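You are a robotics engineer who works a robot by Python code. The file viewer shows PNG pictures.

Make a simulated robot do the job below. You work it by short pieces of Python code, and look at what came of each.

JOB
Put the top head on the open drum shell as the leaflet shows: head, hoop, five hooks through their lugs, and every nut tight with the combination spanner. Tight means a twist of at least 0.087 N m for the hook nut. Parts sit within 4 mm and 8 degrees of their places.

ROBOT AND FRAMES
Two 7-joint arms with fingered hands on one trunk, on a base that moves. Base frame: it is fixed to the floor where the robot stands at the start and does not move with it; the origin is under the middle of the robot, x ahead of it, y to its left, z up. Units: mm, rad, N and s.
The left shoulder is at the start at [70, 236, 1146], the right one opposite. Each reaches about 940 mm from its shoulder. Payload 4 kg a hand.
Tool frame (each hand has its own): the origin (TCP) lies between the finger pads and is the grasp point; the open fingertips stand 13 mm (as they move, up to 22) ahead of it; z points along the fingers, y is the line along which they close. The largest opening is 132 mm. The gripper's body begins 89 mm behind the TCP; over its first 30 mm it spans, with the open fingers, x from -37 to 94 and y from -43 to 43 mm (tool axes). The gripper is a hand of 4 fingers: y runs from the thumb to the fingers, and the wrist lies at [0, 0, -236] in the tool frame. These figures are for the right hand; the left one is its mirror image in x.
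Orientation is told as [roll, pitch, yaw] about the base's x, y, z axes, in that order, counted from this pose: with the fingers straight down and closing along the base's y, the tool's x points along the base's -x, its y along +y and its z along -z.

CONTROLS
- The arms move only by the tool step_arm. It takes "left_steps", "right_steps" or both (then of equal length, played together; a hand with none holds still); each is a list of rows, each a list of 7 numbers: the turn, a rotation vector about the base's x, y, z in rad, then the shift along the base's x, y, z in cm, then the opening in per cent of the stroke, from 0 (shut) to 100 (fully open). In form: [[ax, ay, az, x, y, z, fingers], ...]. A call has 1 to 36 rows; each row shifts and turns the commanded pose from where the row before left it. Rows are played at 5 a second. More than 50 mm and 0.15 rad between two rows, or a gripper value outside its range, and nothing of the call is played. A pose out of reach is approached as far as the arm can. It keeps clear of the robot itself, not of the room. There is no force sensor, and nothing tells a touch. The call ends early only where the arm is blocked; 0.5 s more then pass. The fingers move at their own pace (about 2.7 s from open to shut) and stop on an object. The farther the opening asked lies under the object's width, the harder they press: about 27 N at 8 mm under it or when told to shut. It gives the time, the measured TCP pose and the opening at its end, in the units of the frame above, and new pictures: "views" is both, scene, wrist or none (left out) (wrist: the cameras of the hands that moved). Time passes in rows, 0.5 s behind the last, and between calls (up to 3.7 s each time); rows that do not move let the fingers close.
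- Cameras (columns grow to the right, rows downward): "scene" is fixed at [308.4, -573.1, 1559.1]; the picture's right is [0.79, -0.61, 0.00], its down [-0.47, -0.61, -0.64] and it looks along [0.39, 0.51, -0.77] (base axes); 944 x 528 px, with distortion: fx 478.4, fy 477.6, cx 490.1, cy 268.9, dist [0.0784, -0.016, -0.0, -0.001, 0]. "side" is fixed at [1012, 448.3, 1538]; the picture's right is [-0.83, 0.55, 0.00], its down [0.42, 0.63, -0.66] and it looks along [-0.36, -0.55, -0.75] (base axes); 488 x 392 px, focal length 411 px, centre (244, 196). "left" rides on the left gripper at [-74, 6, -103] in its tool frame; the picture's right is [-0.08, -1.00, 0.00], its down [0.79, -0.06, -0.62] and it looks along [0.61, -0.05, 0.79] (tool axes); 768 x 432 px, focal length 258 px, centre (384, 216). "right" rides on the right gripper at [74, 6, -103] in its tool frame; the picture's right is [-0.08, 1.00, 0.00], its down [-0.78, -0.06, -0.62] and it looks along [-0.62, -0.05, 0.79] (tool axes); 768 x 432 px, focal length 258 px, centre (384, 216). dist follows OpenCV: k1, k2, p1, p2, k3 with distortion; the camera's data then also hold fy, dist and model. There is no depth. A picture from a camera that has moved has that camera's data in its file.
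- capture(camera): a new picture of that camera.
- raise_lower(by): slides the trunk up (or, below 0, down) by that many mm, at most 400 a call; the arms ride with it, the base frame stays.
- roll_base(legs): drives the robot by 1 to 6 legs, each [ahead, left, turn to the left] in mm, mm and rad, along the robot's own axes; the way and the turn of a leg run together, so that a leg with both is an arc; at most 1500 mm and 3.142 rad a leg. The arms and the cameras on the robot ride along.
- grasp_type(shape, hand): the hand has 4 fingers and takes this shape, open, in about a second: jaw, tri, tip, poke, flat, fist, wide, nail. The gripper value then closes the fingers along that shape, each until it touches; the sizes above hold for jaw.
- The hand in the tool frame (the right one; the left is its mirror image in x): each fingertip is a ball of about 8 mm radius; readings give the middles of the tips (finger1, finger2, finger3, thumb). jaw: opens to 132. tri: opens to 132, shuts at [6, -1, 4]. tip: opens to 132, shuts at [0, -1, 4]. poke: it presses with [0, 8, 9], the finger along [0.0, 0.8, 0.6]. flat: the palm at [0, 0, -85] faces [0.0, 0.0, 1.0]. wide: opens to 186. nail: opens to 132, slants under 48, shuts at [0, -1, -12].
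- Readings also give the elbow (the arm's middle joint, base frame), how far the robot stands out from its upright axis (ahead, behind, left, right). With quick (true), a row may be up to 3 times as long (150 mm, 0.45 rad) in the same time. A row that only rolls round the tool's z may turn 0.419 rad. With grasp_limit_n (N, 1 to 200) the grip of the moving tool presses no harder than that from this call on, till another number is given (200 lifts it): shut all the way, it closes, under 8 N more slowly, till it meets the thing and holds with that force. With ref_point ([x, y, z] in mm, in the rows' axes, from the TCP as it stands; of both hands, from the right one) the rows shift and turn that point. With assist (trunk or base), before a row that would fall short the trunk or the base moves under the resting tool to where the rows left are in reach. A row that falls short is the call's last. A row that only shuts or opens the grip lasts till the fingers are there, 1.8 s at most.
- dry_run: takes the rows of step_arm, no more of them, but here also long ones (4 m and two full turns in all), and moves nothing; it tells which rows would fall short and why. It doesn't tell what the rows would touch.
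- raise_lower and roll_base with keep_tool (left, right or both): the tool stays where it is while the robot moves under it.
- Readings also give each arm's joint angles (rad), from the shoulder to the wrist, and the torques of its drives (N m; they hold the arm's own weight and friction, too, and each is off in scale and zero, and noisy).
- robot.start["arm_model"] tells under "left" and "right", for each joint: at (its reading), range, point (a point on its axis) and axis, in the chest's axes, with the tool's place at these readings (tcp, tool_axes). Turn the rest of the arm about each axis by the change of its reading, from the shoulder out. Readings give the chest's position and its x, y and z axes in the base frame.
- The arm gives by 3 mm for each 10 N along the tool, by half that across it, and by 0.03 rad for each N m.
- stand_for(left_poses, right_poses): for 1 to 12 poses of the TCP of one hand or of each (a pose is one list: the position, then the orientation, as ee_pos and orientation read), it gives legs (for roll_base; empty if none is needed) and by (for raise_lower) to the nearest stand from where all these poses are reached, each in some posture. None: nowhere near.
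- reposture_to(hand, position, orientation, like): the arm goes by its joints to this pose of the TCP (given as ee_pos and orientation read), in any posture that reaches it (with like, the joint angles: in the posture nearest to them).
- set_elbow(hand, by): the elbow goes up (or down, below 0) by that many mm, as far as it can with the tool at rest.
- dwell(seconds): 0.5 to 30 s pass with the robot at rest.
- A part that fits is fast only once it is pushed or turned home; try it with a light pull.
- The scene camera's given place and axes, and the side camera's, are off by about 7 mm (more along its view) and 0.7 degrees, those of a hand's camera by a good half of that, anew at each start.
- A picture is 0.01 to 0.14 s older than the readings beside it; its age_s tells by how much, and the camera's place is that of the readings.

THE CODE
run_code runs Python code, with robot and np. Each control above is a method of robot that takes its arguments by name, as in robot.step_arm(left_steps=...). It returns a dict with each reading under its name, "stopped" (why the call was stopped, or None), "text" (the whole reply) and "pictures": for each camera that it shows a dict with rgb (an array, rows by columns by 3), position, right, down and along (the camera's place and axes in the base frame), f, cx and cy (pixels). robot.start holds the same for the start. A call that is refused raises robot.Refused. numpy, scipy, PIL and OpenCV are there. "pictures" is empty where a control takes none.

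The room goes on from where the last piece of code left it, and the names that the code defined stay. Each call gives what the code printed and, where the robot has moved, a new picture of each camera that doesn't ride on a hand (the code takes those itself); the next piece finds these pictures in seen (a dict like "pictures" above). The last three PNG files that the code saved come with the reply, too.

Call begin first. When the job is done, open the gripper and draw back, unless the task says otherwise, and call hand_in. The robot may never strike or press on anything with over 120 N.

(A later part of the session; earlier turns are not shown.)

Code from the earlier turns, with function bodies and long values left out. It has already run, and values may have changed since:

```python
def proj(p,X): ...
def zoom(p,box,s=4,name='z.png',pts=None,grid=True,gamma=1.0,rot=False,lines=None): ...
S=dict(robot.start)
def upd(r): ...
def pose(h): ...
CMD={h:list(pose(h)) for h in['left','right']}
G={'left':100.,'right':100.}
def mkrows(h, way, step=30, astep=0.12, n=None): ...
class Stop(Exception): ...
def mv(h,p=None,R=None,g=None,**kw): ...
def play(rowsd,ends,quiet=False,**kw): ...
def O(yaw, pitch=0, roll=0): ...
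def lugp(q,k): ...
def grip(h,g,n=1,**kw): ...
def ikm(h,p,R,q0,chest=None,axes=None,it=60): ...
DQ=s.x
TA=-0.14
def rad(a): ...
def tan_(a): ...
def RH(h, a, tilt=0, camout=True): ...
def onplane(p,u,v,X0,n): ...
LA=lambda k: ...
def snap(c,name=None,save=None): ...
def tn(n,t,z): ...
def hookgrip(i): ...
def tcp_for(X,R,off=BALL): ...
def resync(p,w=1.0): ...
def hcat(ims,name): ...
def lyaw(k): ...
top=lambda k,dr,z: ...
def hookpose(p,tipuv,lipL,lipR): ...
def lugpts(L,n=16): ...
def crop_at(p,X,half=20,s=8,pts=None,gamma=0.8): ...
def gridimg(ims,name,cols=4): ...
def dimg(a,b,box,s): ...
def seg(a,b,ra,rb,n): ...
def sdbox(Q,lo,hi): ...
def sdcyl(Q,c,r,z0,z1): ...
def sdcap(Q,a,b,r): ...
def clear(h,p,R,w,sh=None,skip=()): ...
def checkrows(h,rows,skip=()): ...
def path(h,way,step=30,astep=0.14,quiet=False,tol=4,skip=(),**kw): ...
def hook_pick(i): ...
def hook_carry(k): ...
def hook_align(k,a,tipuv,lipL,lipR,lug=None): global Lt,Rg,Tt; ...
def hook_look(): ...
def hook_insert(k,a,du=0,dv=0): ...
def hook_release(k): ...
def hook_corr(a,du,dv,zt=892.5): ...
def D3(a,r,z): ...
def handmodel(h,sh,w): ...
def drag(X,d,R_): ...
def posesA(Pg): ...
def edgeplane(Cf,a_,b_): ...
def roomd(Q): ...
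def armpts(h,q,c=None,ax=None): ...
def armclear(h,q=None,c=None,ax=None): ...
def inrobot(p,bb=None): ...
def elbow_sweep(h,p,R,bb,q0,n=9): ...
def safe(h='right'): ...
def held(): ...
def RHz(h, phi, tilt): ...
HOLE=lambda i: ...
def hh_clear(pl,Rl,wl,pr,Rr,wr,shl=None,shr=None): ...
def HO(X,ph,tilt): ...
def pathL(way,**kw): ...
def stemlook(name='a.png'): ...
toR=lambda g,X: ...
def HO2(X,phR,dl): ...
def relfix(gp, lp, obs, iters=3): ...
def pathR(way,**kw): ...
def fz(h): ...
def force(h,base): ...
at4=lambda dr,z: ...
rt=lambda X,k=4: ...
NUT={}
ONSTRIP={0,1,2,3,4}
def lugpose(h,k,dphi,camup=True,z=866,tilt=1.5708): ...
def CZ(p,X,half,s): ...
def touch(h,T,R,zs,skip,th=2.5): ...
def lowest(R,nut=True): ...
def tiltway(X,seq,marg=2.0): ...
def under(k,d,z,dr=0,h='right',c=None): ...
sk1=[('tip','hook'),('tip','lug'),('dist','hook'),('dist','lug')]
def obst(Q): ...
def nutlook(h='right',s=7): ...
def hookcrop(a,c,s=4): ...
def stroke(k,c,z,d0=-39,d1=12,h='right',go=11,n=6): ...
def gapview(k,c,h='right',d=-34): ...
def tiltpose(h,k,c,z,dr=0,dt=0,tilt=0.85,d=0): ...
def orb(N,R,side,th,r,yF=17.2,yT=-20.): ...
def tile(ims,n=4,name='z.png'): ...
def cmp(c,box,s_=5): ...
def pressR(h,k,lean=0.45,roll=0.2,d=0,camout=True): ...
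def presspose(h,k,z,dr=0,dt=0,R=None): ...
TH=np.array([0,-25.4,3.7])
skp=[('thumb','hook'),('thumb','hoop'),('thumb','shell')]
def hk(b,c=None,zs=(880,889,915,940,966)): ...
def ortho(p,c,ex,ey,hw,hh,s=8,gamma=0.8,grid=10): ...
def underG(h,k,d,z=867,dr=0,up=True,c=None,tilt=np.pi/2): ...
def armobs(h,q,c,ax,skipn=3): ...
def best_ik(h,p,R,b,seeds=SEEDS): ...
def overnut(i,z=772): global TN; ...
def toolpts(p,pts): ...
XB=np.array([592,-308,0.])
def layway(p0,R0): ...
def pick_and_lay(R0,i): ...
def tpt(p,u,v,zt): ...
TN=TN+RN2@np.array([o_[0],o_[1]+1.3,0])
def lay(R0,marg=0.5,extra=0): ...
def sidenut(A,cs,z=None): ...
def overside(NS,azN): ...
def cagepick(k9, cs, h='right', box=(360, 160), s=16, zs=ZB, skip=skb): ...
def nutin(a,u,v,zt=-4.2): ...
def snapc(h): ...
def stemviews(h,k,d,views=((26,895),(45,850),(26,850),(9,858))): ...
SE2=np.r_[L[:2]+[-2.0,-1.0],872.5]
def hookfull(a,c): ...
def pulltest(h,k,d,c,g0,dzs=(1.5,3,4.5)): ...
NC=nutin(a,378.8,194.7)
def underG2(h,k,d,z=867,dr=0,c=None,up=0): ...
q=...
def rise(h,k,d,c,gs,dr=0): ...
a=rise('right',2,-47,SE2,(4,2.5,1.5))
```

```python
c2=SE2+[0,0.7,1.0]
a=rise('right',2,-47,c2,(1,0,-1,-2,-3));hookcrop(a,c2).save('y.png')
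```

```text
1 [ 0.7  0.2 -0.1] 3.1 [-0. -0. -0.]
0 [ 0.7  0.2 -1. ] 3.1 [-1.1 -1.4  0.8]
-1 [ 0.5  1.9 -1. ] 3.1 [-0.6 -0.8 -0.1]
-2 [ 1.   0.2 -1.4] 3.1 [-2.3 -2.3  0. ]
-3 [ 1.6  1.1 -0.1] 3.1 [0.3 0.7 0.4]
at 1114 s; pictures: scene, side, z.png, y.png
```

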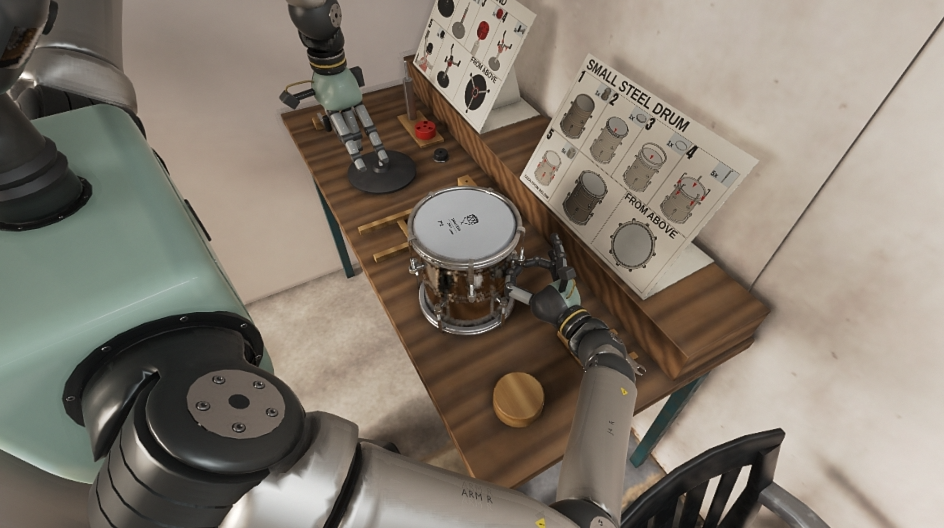

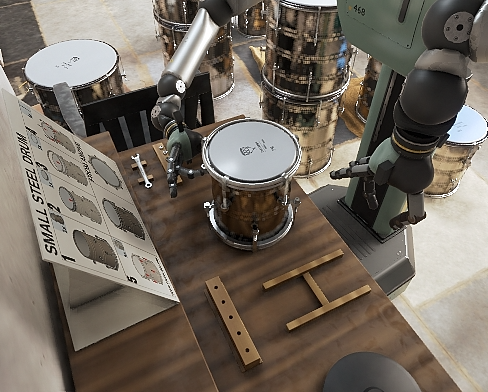

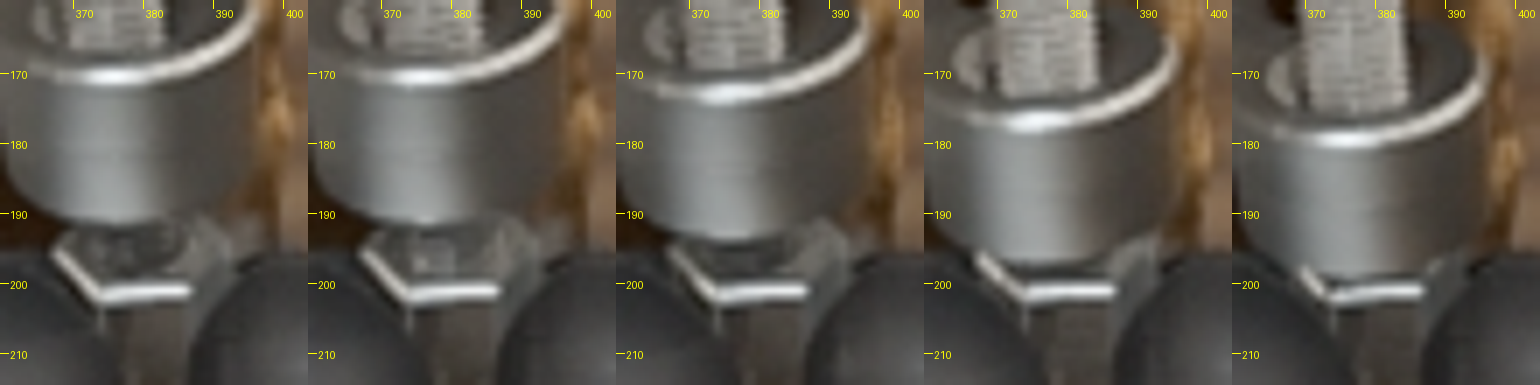

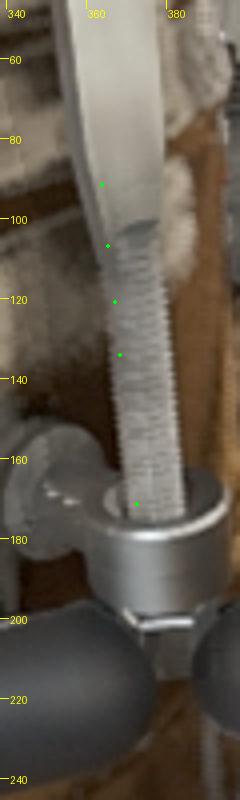

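```python
zN=c2[2]-4+2.3
path('right',[underG2('right',2,d,zN,0,c2,up) for d,up in[(-41,0),(-35,0),(-30,2),(-25,4.5),(-20,6),(-16,6)]],step=3,astep=0.05,quiet=True,skip=sk1,tol=1);a=snap('right');h0=hookcrop(a,c2)
def pulltest(h,k,d,c,z0,dzs=(1.5,3,4.5),up=0,Fm=3.5):
    ims=[];base=None
    for dz in (0.3,)+tuple(dzs):
        mv(h,*underG2(h,k,d,z0-dz,0,c,up),step=2,quiet=True,skip=sk1,tol=1);a=snap(h)
        if base is None:base=fz(h)[1]
        F=force(h,base);print(dz,np.round(a['tp']-CMD[h][0],1),S[h+'_grip_width'],F)
        ims.append(zoom(a,(360,160,408,215),7,None,gamma=0.7))
        if F[2]>Fm:break
    hcat(ims,'z.png');return a
a=pulltest('right',2,-16,c2,zN,(1.2,2.2),6,2.5);hcat([h0,hookcrop(a,c2)],'y.png')
```

```text
0.3 [ 1.   1.8 -0.1] 3.0 [-0. -0. -0.]
1.2 [1.2 1.9 0.4] 3.0 [1.2 0.1 1.6]
2.2 [0.9 1.7 1.5] 3.0 [-0.1 -0.1  2.7]
at 1119 s; pictures: scene, side, z.png, y.png
```

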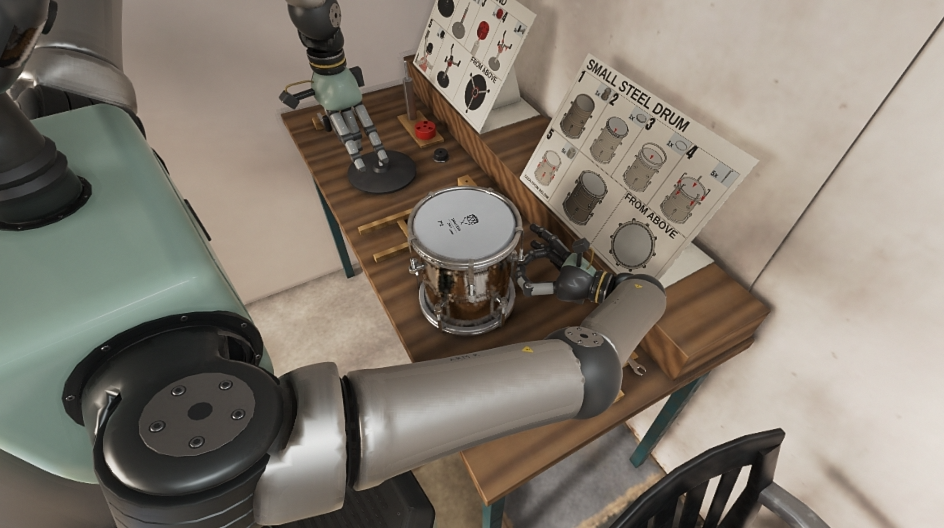

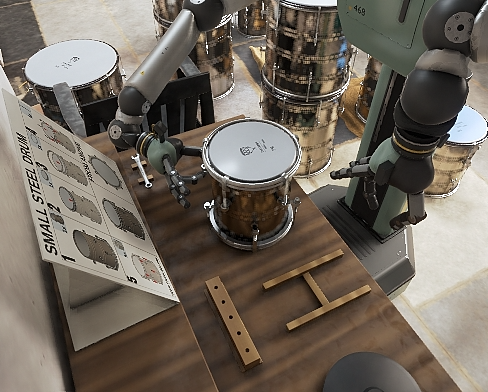

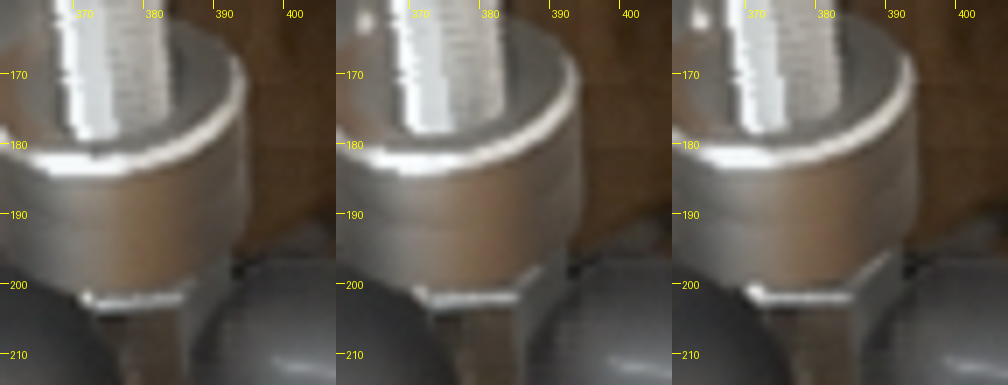

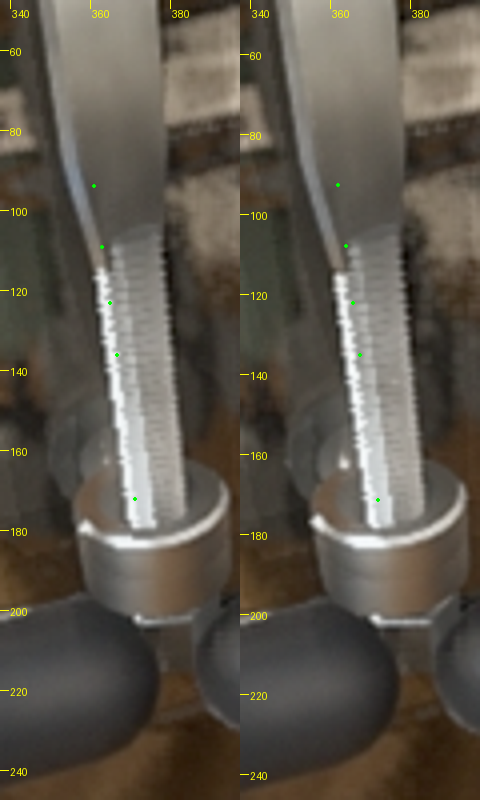

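```python
mv('right',*underG2('right',2,-16,zN-1.0,0,c2,6),step=2,quiet=True,skip=sk1,tol=1)
def presscheck(h,k,opts,oth):
    for d,co,ln in opts:
        R_=pressR(h,k,lean=ln,roll=0.1,d=d,camout=co);p,R=presspose(h,k,976,R=R_)
        q,m,j=ikm(h,p,R,S[h+'_joint angles']);hh=[hh_clear(p,R,32,*o,10) if h=='left' else hh_clear(*o,10,p,R,32) for o in oth]
        print(d,co,ln,np.round(q,2),round(m,2),j,min(hh),clear(h,p,R,32,'tip',skip=[('thumb','hook%d'%k),('thumb','hoop'),('thumb','shell'),('thumb','flange')]))
presscheck('left',2,[(0,False,.75),(-15,False,.75),(15,False,.75)],[pose('right'),underG2('right',2,-47,zN,0,c2)])
```

```text
0 False 0.75 [ 1.99  0.58 -2.04  2.06 -0.54 -0.16  0.59] 0.45 4 (66.4, 'fintip', 'cam') (8.7, 'fintip', 'hoop')
-15 False 0.75 [ 1.96  0.63 -2.04  1.97 -0.48  0.1   0.29] 0.53 3 (74.2, 'thumbtip', 'cam') (6.8, 'sparetip', 'hook1')
15 False 0.75 [ 2.04  0.45 -2.05  2.1  -0.66 -0.36  0.97] 0.41 4 (55.1, 'fintip', 'cam') (15.5, 'fintip', 'hoop')
at 1119 s; pictures: scene, side
```

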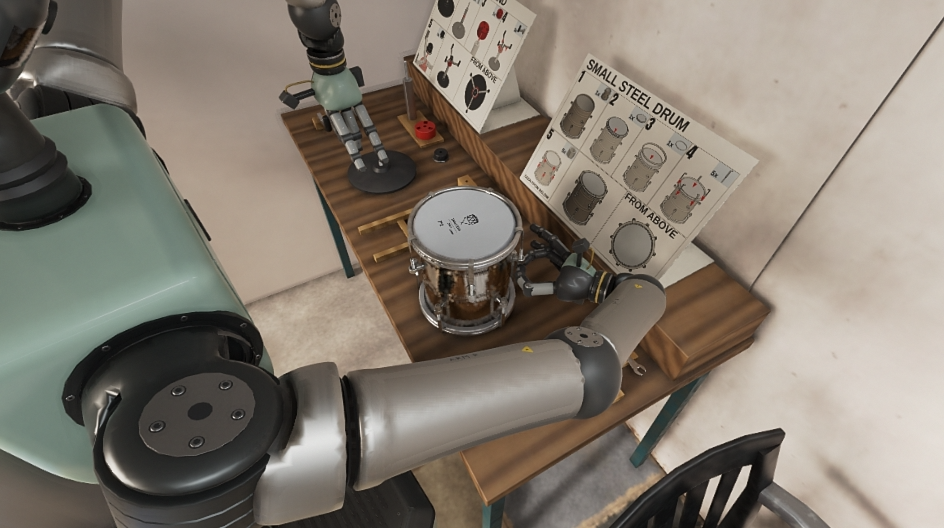

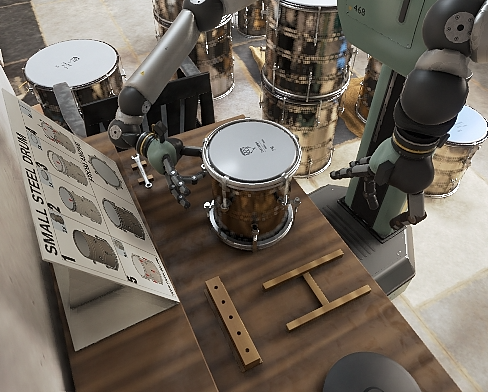

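```python
RP2=pressR('left',2,lean=0.75,roll=0.1,d=8,camout=False)
pathL([(np.array([620,100,1050.]),O(np.radians(160))),presspose('left',2,1040,dr=-30,R=RP2),presspose('left',2,988,R=RP2)],step=35,skip=skp)
upd(robot.dwell(seconds=0.5));a=snap('left',save='l.png');print(np.round(a['tp']-CMD['left'][0],1))
def clawpts(k,z=966.4):return [np.r_[DQ[:2],z]+98.4*rad(LA(k))+t_*tan_(LA(k)) for t_ in(-10,-5,0,5,10)]
crop_at(a,clawpts(2)[2]+[0,0,8],45,9,gamma=0.7,pts=clawpts(2)).save('z.png')
```

```text
hand-hand (76.5, 'thumbtip', 'cam')
left p=[ 704.6 -151.7  993.5] o=[0.098 0.747 2.45 ] w=30.5 err=[ 1.1 -0.3  1. ] aerr=[ 0.003  0.001 -0.006] q=[ 2.05  0.53 -2.03  2.11 -0.62 -0.25  0.8 ]
[0.1 0.8 1. ]
at 1122 s; pictures: scene, side, l.png, z.png
```

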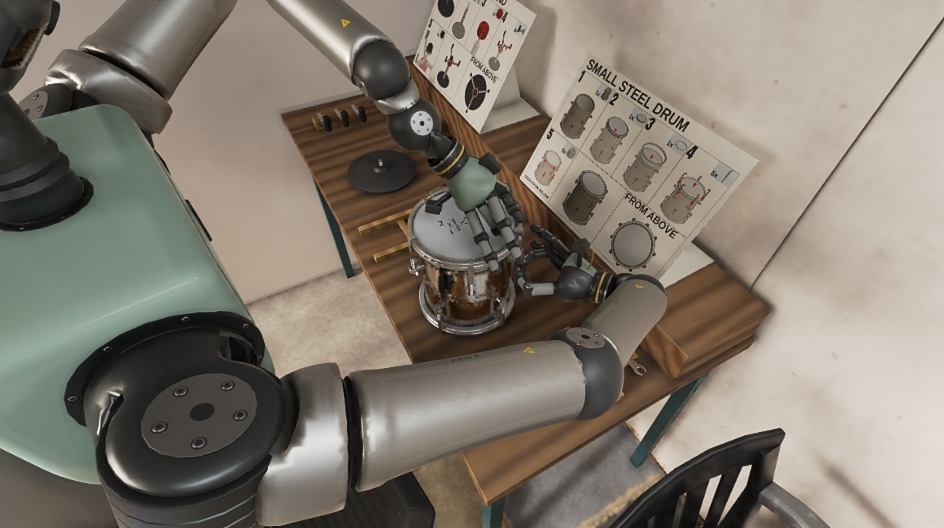

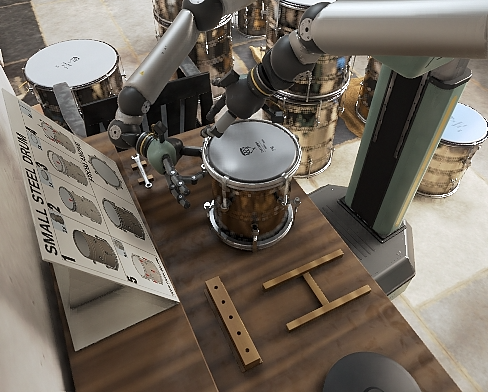

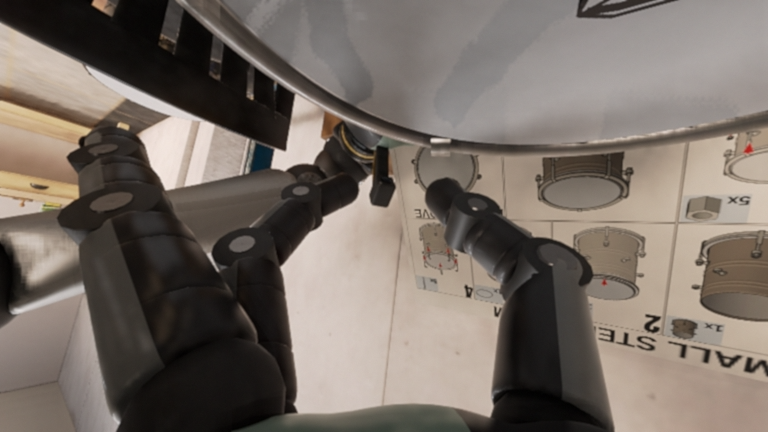

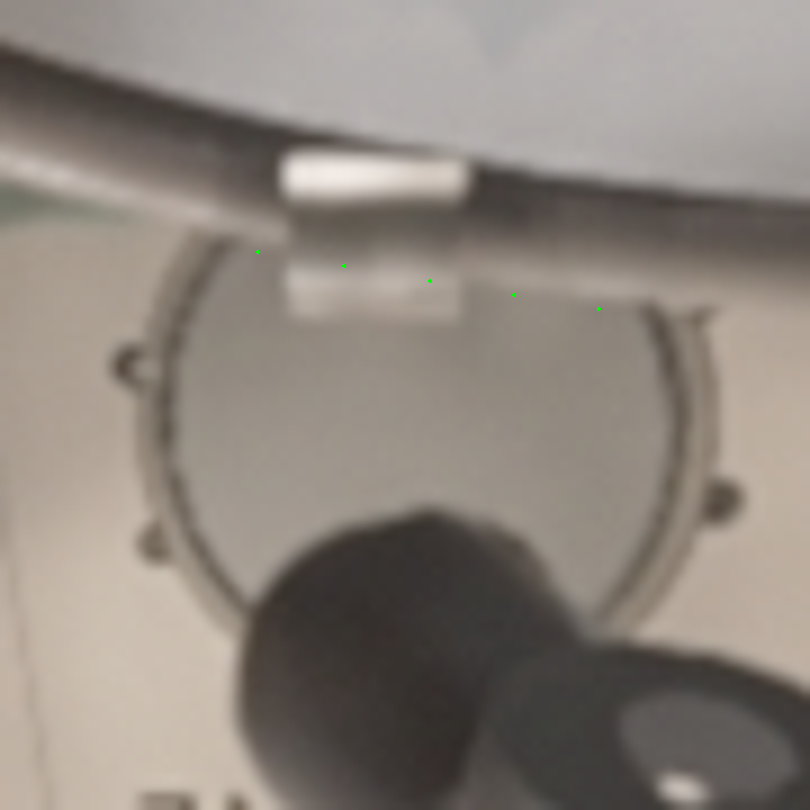

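```python
def ontan(A,U,V,k):
    c=clawpts(k)[2];X=onplane(*A(U,V),c,rad(LA(k)));return np.array([(X-c)@tan_(LA(k)),X[2]])
A=CZ(a,clawpts(2)[2]+[0,0,8],45,9);cl=ontan(A,376,320,2);bl=ontan(A,410,685,2);print(cl,bl,proj(a,a['tp']+a['tR']@TH),A(410,685)[1:])
def press(h,k,R,dt,dr=0,zs=(982,979,977.5,976.5,975.5,974.5,973.5),Fm=5):
    ims=[];base=None
    for z in zs:
        path(h,[presspose(h,k,z,dr=dr,dt=dt,R=R)],step=4,quiet=True,skip=skp,tol=0);a=snap(h)
        if base is None:base=fz(h)[1]
        F=force(h,base);print(z,F,np.round(a['tp']-CMD[h][0],1));ims.append(crop_at(a,clawpts(k)[2]+[0,0,4],28,5,gamma=0.7))
        if F[2]>Fm:break
    tile(ims,4);return a,z
dt2=cl[0]-bl[0];print(dt2)
a,z2=press('left',2,RP2,dt2,-0.5);b=snap('right');hookcrop(b,c2).save('y.png')
```

```text
[ -2.874 969.238] [  0.902 989.758] [[443.928 194.808]] (444.05555555555554, 196.61111111111111)
-3.7765569706884725
982 [-0. -0. -0.] [-0.2  0.5  1.5]
979 [-0.7  1.3  1. ] [-0.8  0.6 -0.1]
977.5 [-2.2  4.   3.7] [0.2 0.6 0.8]
976.5 [-1.5  3.1  4.8] [0.2 0.5 1.7]
975.5 [-0.4  2.3  5.3] [0.6 1.3 2.1]
at 1125 s; pictures: scene, side, z.png, y.png
```

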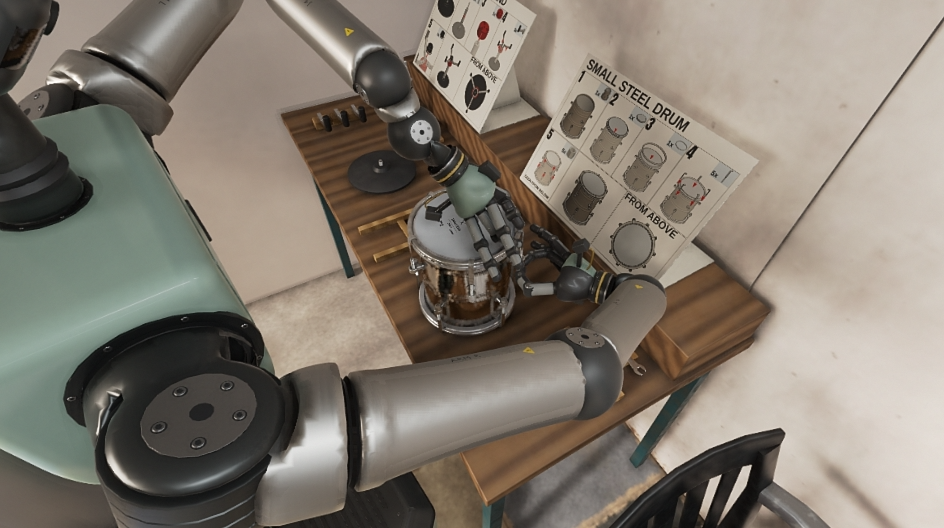

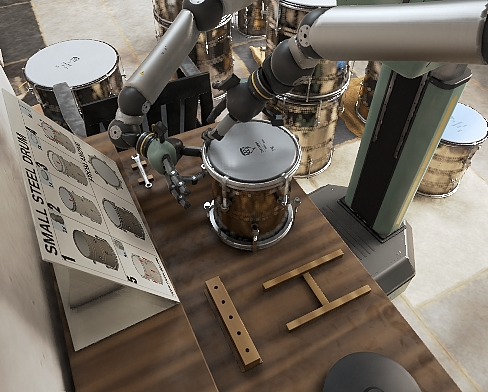

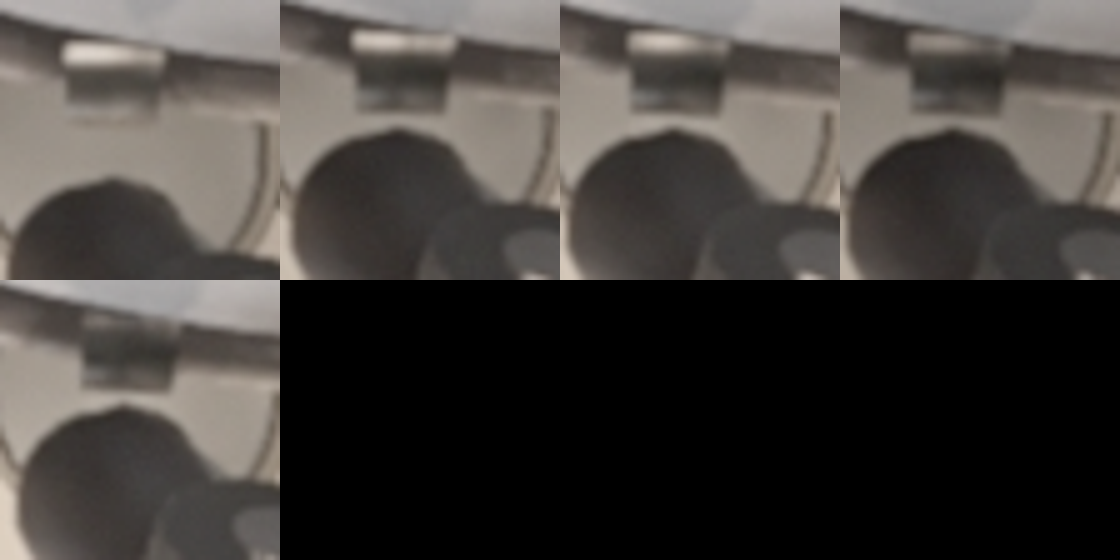

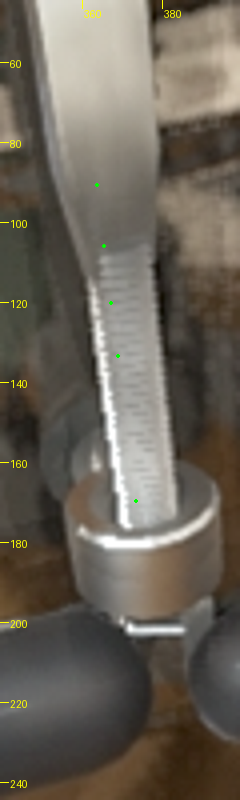

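```python
zS=zN-1.0
def nl(h='right'):return zoom(snap(h),(356,165,408,225),6,None,gamma=0.7)
SEQ2=[(-47,0),(-41,0),(-35,0),(-30,2),(-25,4.5),(-20,6),(-16,6)]
ims=[nl()];grip('right',9,2);ims.append(nl())
path('right',[underG2('right',2,d,zS,0,c2,up) for d,up in SEQ2[-2::-1]],step=3,astep=0.12,quiet=True,skip=sk1,tol=0.5);ims.append(nl());print(S['right_grip_width'])
hcat(ims,'z.png')
```

```text
11.6
at 1129 s; pictures: scene, side, z.png
```

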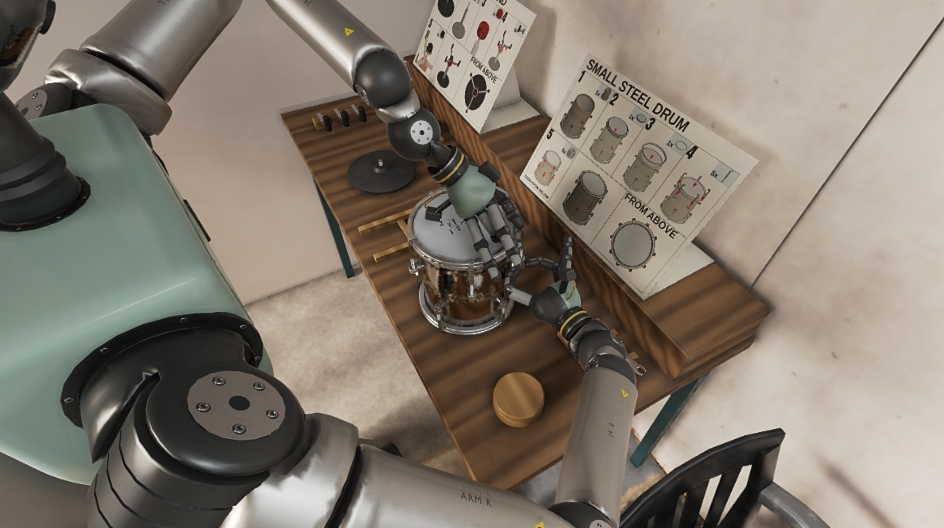

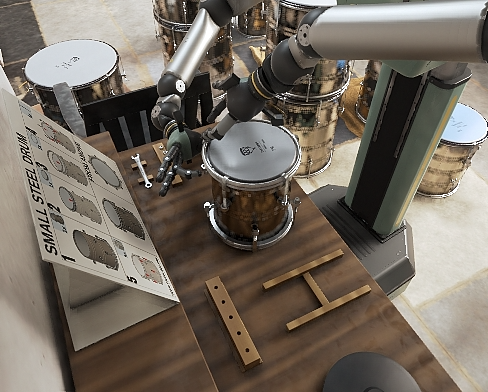

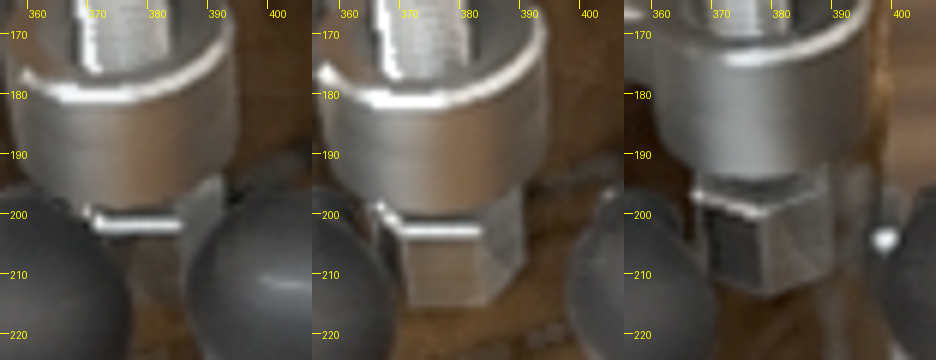

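```python
def strokeS(h,k,c,z,seq,go=9,back=True):
    P=lambda d,up,g:(*underG2(h,k,d,z,0,c,up),g)
    way=[P(*seq[0],go),P(*seq[0],0)]+[P(d,up,0) for d,up in seq[1:]]+[P(*seq[-1],0)]
    if back:way+=[P(*seq[-1],go)]+[P(d,up,go) for d,up in seq[-2::-1]]
    return path(h,way,step=50,astep=0.1499,quiet=True,skip=sk1+[('spare','low')],tol=0.3,grasp_limit_n=5)
ims=[];zS=zN+0.5
for i in range(2):
    strokeS('right',2,c2,zS,SEQ2);ims.append(nl())
strokeS('right',2,c2,zS,SEQ2,back=False);ims.append(nl());hcat(ims,'y.png')
a=pulltest('right',2,-16,c2,zS,(1.5,3,4.5,5.5),6,4.5)
```

```text
0.3 [ 1.8 -0.8 -0.9] 3.7 [-0. -0. -0.]
1.5 [ 1.8 -0.8  0.2] 3.7 [-0.2 -0.4  1.8]
3 [ 1.6 -0.1  1.5] 3.7 [-0.3 -1.3  4.3]
4.5 [1.8 0.2 1.4] 2.8 [ 0.1 -1.3  3.7]
5.5 [1.2 0.1 0.1] 2.9 [ 1.2 -0.6  2.7]
at 1143 s; pictures: scene, side, y.png, z.png
```

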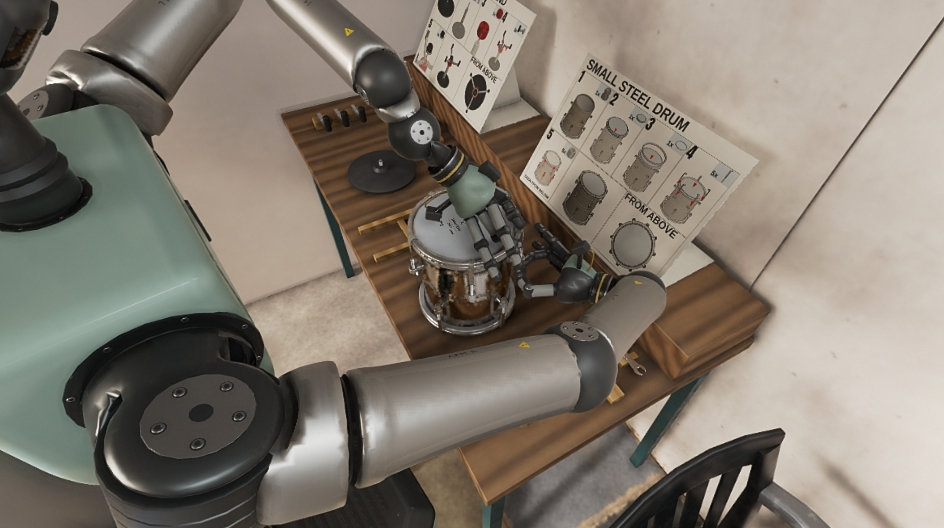

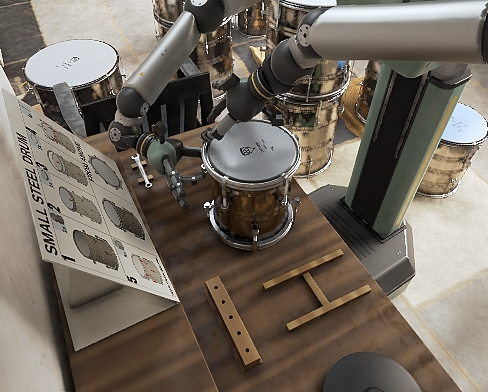

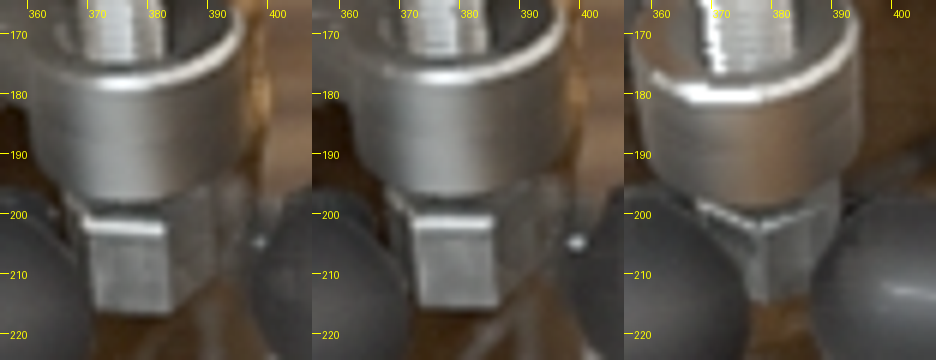

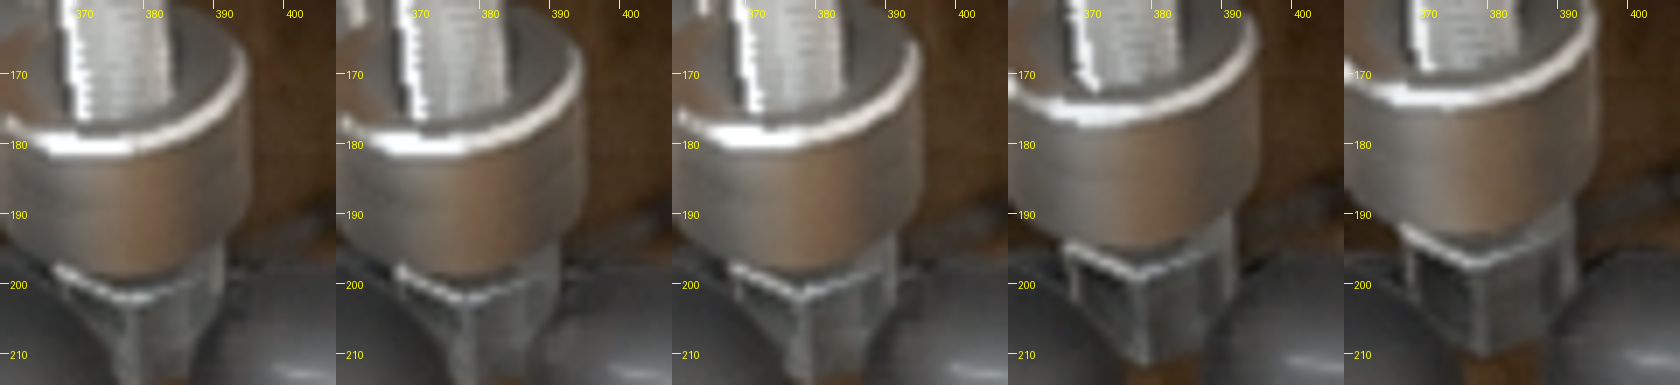

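```python
grip('right',10,2)
path('right',[underG2('right',2,d,zS-5,dr,c2,up) for d,up,dr in[(-22,6,3),(-30,3,8),(-38,0,25),(-40,0,45)]],step=5,astep=0.1,quiet=True,skip=sk1,tol=1)
path('left',[presspose('left',2,988,dt=dt2,R=RP2),presspose('left',2,1040,dr=-30,R=RP2),(np.array([620,100,1050.]),O(np.radians(160))),(np.array([580,220,1000.]),O(np.pi))],step=35,quiet=True,skip=skp,tol=0)
mv('right',*underG2('right',2,-40,850,50,c2),quiet=True,step=10)
b=snap('right',save='r.png');crop_at(b,np.r_[c2[:2],890],45,9,gamma=0.7).save('z.png')
```

```text
at 1152 s; pictures: scene, side, r.png, z.png
```

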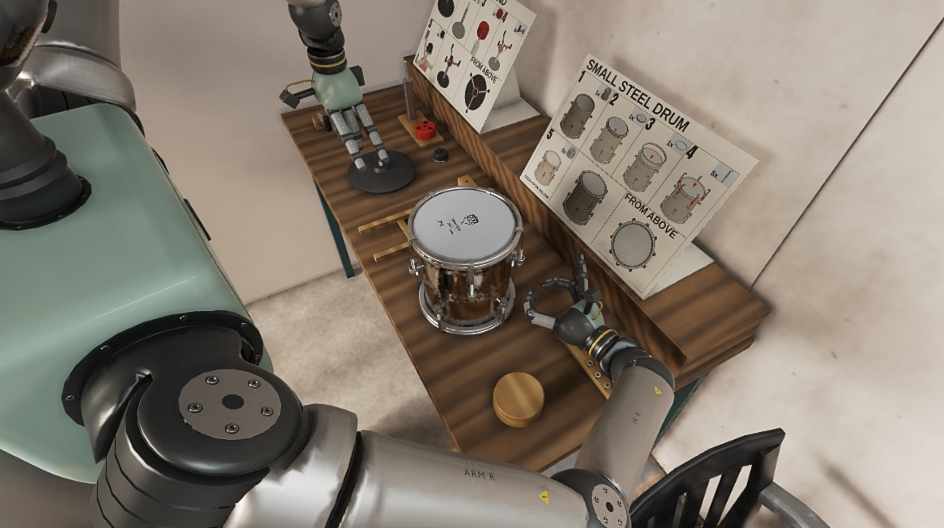

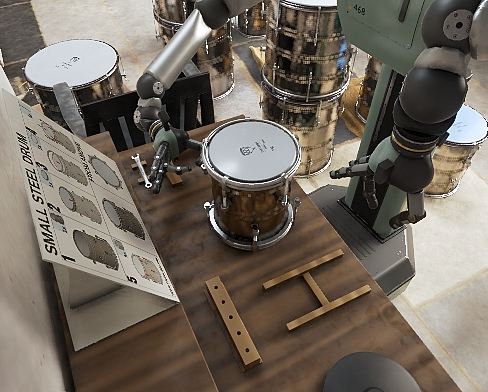

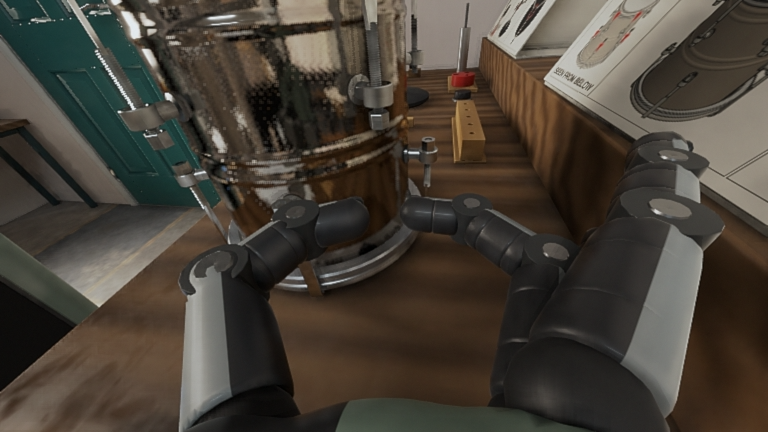

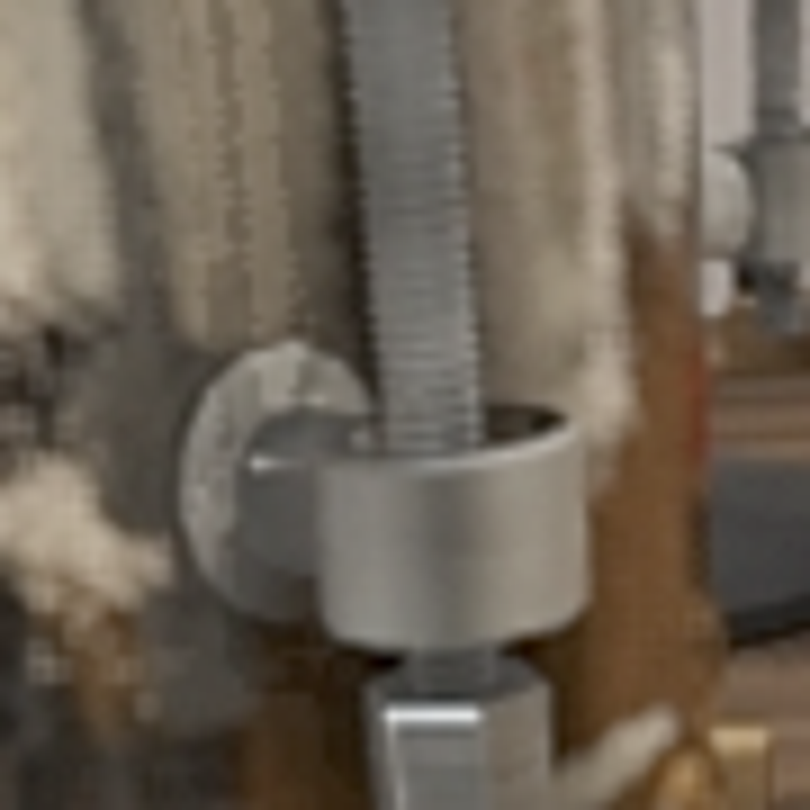

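```python
RN6=O(TA+np.radians(60))
def tonut(i,R):
    global TN
    TN=np.r_[NUT[i][:2],0]+1.3*R[:,1]
    mv('right',TN+[0,0,769],R,13,step=15);upd(robot.dwell(seconds=0.5));k=snap('right');print(np.round(k['tp']-CMD['right'][0],1),[clear('right',TN+[0,0,751],R,w,skip=[('','nut%d'%i),('','nutrest'),('spare','table')]) for w in(17,6)])
    zoom(k,(344,150,424,240),10,'z.png',gamma=0.7,pts=toolpts(k,[[0,-1.3,k['tp'][2]-761.5]]));return k
way=[(np.array([700,-230,860.]),RHz('right',np.radians(96),1.2),13),(np.array([690,-280,850.]),RHz('right',np.radians(102),0.7)),(np.array([690,-310,840.]),RHz('right',np.radians(120),0.2)),(np.array([715,-330,830.]),O(0)),(np.r_[NUT[2][:2],805],RN6)]
path('right',way,step=25,astep=0.149);k3=tonut(2,RN6)
```

```text
right p=[ 741.4 -339.9  804.4] o=[0.003 0.001 0.91 ] w=16.4 err=[ 1.3  0.6 -0.6] aerr=[0.001 0.003 0.003] q=[ 1.79  0.5  -2.2   1.48 -1.07  0.24  0.07]
clr (8.0, 'sparetip', 'block', 2)
right p=[ 740.  -339.8  768.1] o=[0.003 0.003 0.908] w=16.4 err=[ 0.9 -0.1 -0.9] aerr=[-0.001  0.004  0.001] q=[ 1.72  0.49 -2.2   1.45 -1.02  0.2   0.06]
[0.4 1.1 0.2] [(7.4, 'sparetip', 'block'), (7.4, 'sparetip', 'block')]
at 1159 s; pictures: scene, side, z.png
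```

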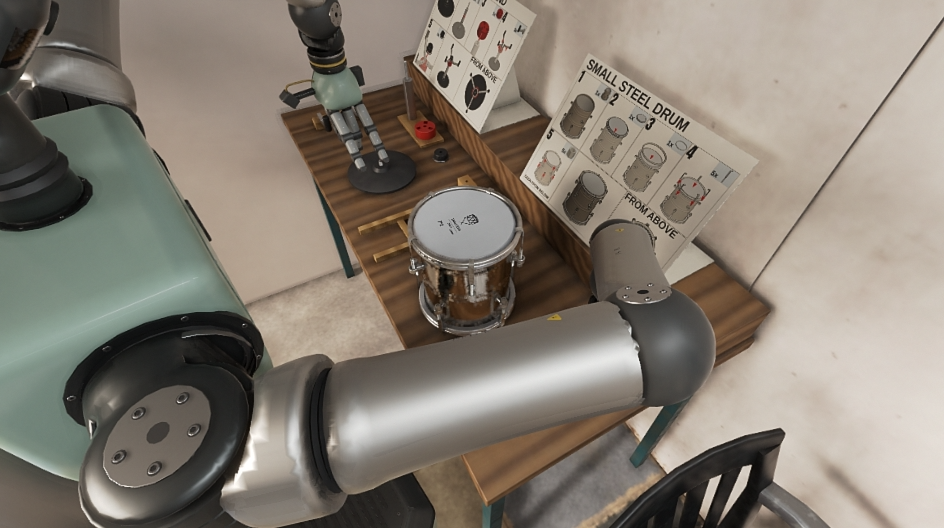

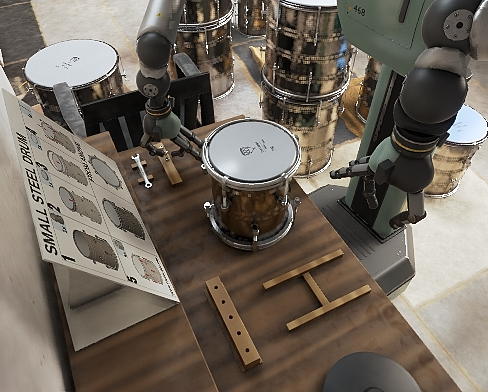

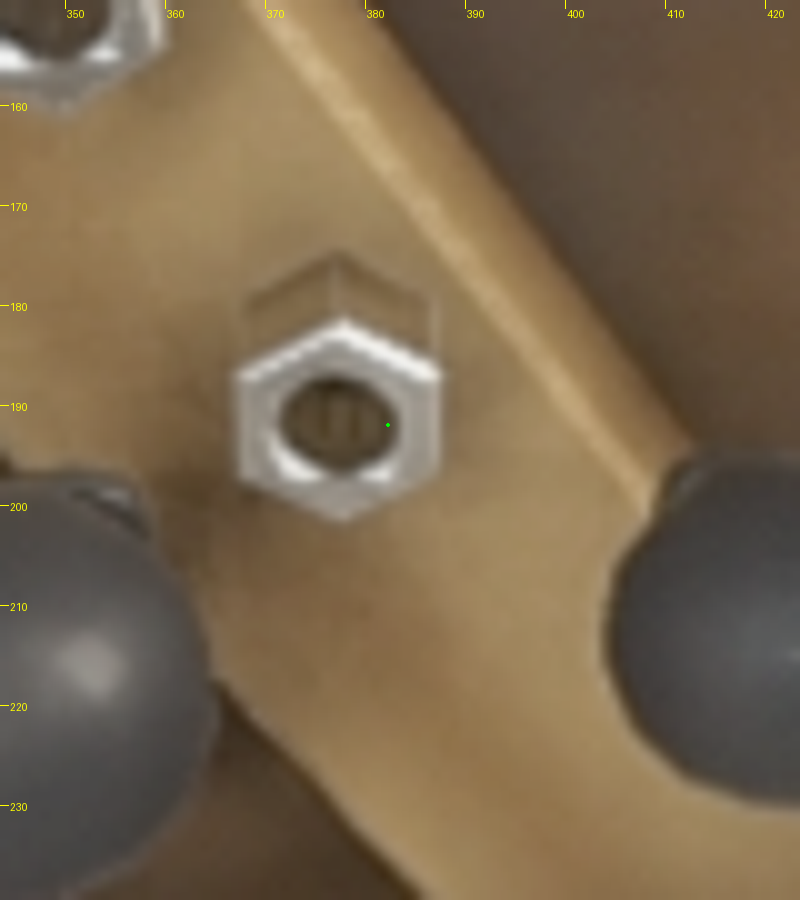

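```python
def strip_touch(k,u,v,R,i):
    global TN
    o_=tpt(k,u,v,k['tp'][2]-761.5);TN=TN+R@np.array([o_[0],o_[1]+1.3,0]);print(o_)
    return touch('right',TN,R,[760,756,754,753,752,751,750,749],[('','nut%d'%i),('','nutrest'),('spare','table')],2.8)
def carry_lay(R0,i,marg=0.5):
    p0=CMD['right'][0];yaw0=np.arctan2(-R0[1,0],-R0[0,0]);ya=max(yaw0-0.74,-1.0)
    pB=np.r_[XB[:2],790]
    w1=[(p0+[0,0,8],R0,0),(p0+[0,0,42],R0,0),(pB,O(ya),0)]
    rows,e=mkrows('right',w1,35,0.149);keep=[CMD['right'][0].copy(),CMD['right'][1].copy()];g0=G['right']
    CMD['right']=[e[0],e[1]];r2,e=mkrows('right',[(pB,O(-1.05),0)],35,0.41) if ya>-1.0 else ([],e)
    CMD['right']=[e[0],e[1]];w=tiltway(XB,[(103,0.4),(74,0.8),(55,1.1),(45,1.28)],marg);r3,e=mkrows('right',[(p+[0,0,dz],R,0) for (p,R),dz in zip(w,(5,3,2,0))],10,0.149)
    CMD['right']=keep;rows=rows+r2+r3;ONSTRIP.discard(i);c=checkrows('right',rows,[('','nutrest'),('spare','table'),('tip','block'),('dist','block'),('thumb','block'),('fin','block')]);print(len(rows),c)
    tx=robot.dry_run(right_steps=[[float(x) for x in r] for r in rows])['text'];print(tx[:60])
    if c[0]<2 or not tx.startswith('every'):ONSTRIP.add(i);raise Stop()
    grip('right',0,1,grasp_limit_n=5);print('w',S['right_grip_width'])
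    play({'right':rows},{'right':e},True);a=snap('right');print('w',S['right_grip_width'],a['tp'],CMD['right'][0])
    ims=[zoom(a,(344,170,424,250),8,None,gamma=0.7)]
    grip('right',14,2);a=snap('right');ims.append(zoom(a,(344,170,424,250),8,None,gamma=0.7));hcat(ims,'z.png');return a
a=strip_touch(k3,377.3,191.6,RN6,2);zoom(a,(344,170,424,250),6,'y.png',gamma=0.7)
a=carry_lay(RN6,2)
```

```text
[ 0.439 -3.775  7.705]
760 [  0.4   2.  760.1] [-0. -0. -0.]
756 [  0.8   1.1 755.7] [ 0.9  0.2 -1.4]
754 [  0.4   2.4 755.2] [ 1.1  0.4 -1.1]
753 [  0.6   1.7 754.4] [ 0.2 -0.5  0.2]
752 [  0.5   0.9 752. ] [ 0.7  0.6 -0.5]
751 [  0.7   1.4 751.8] [ 1.   0.2 -1.4]
750 [ -0.1   1.4 751.1] [ 0.3 -0.2  3. ]
24 (8.0, 'box', 'table', 23)
every row is in reach
right fingertips at the last pose, as 
w 8.1
w 5.0 [ 596.774 -303.281  782.884] [ 597.125 -304.996  781.87 ]
at 1170 s; pictures: scene, side, y.png, z.png
```

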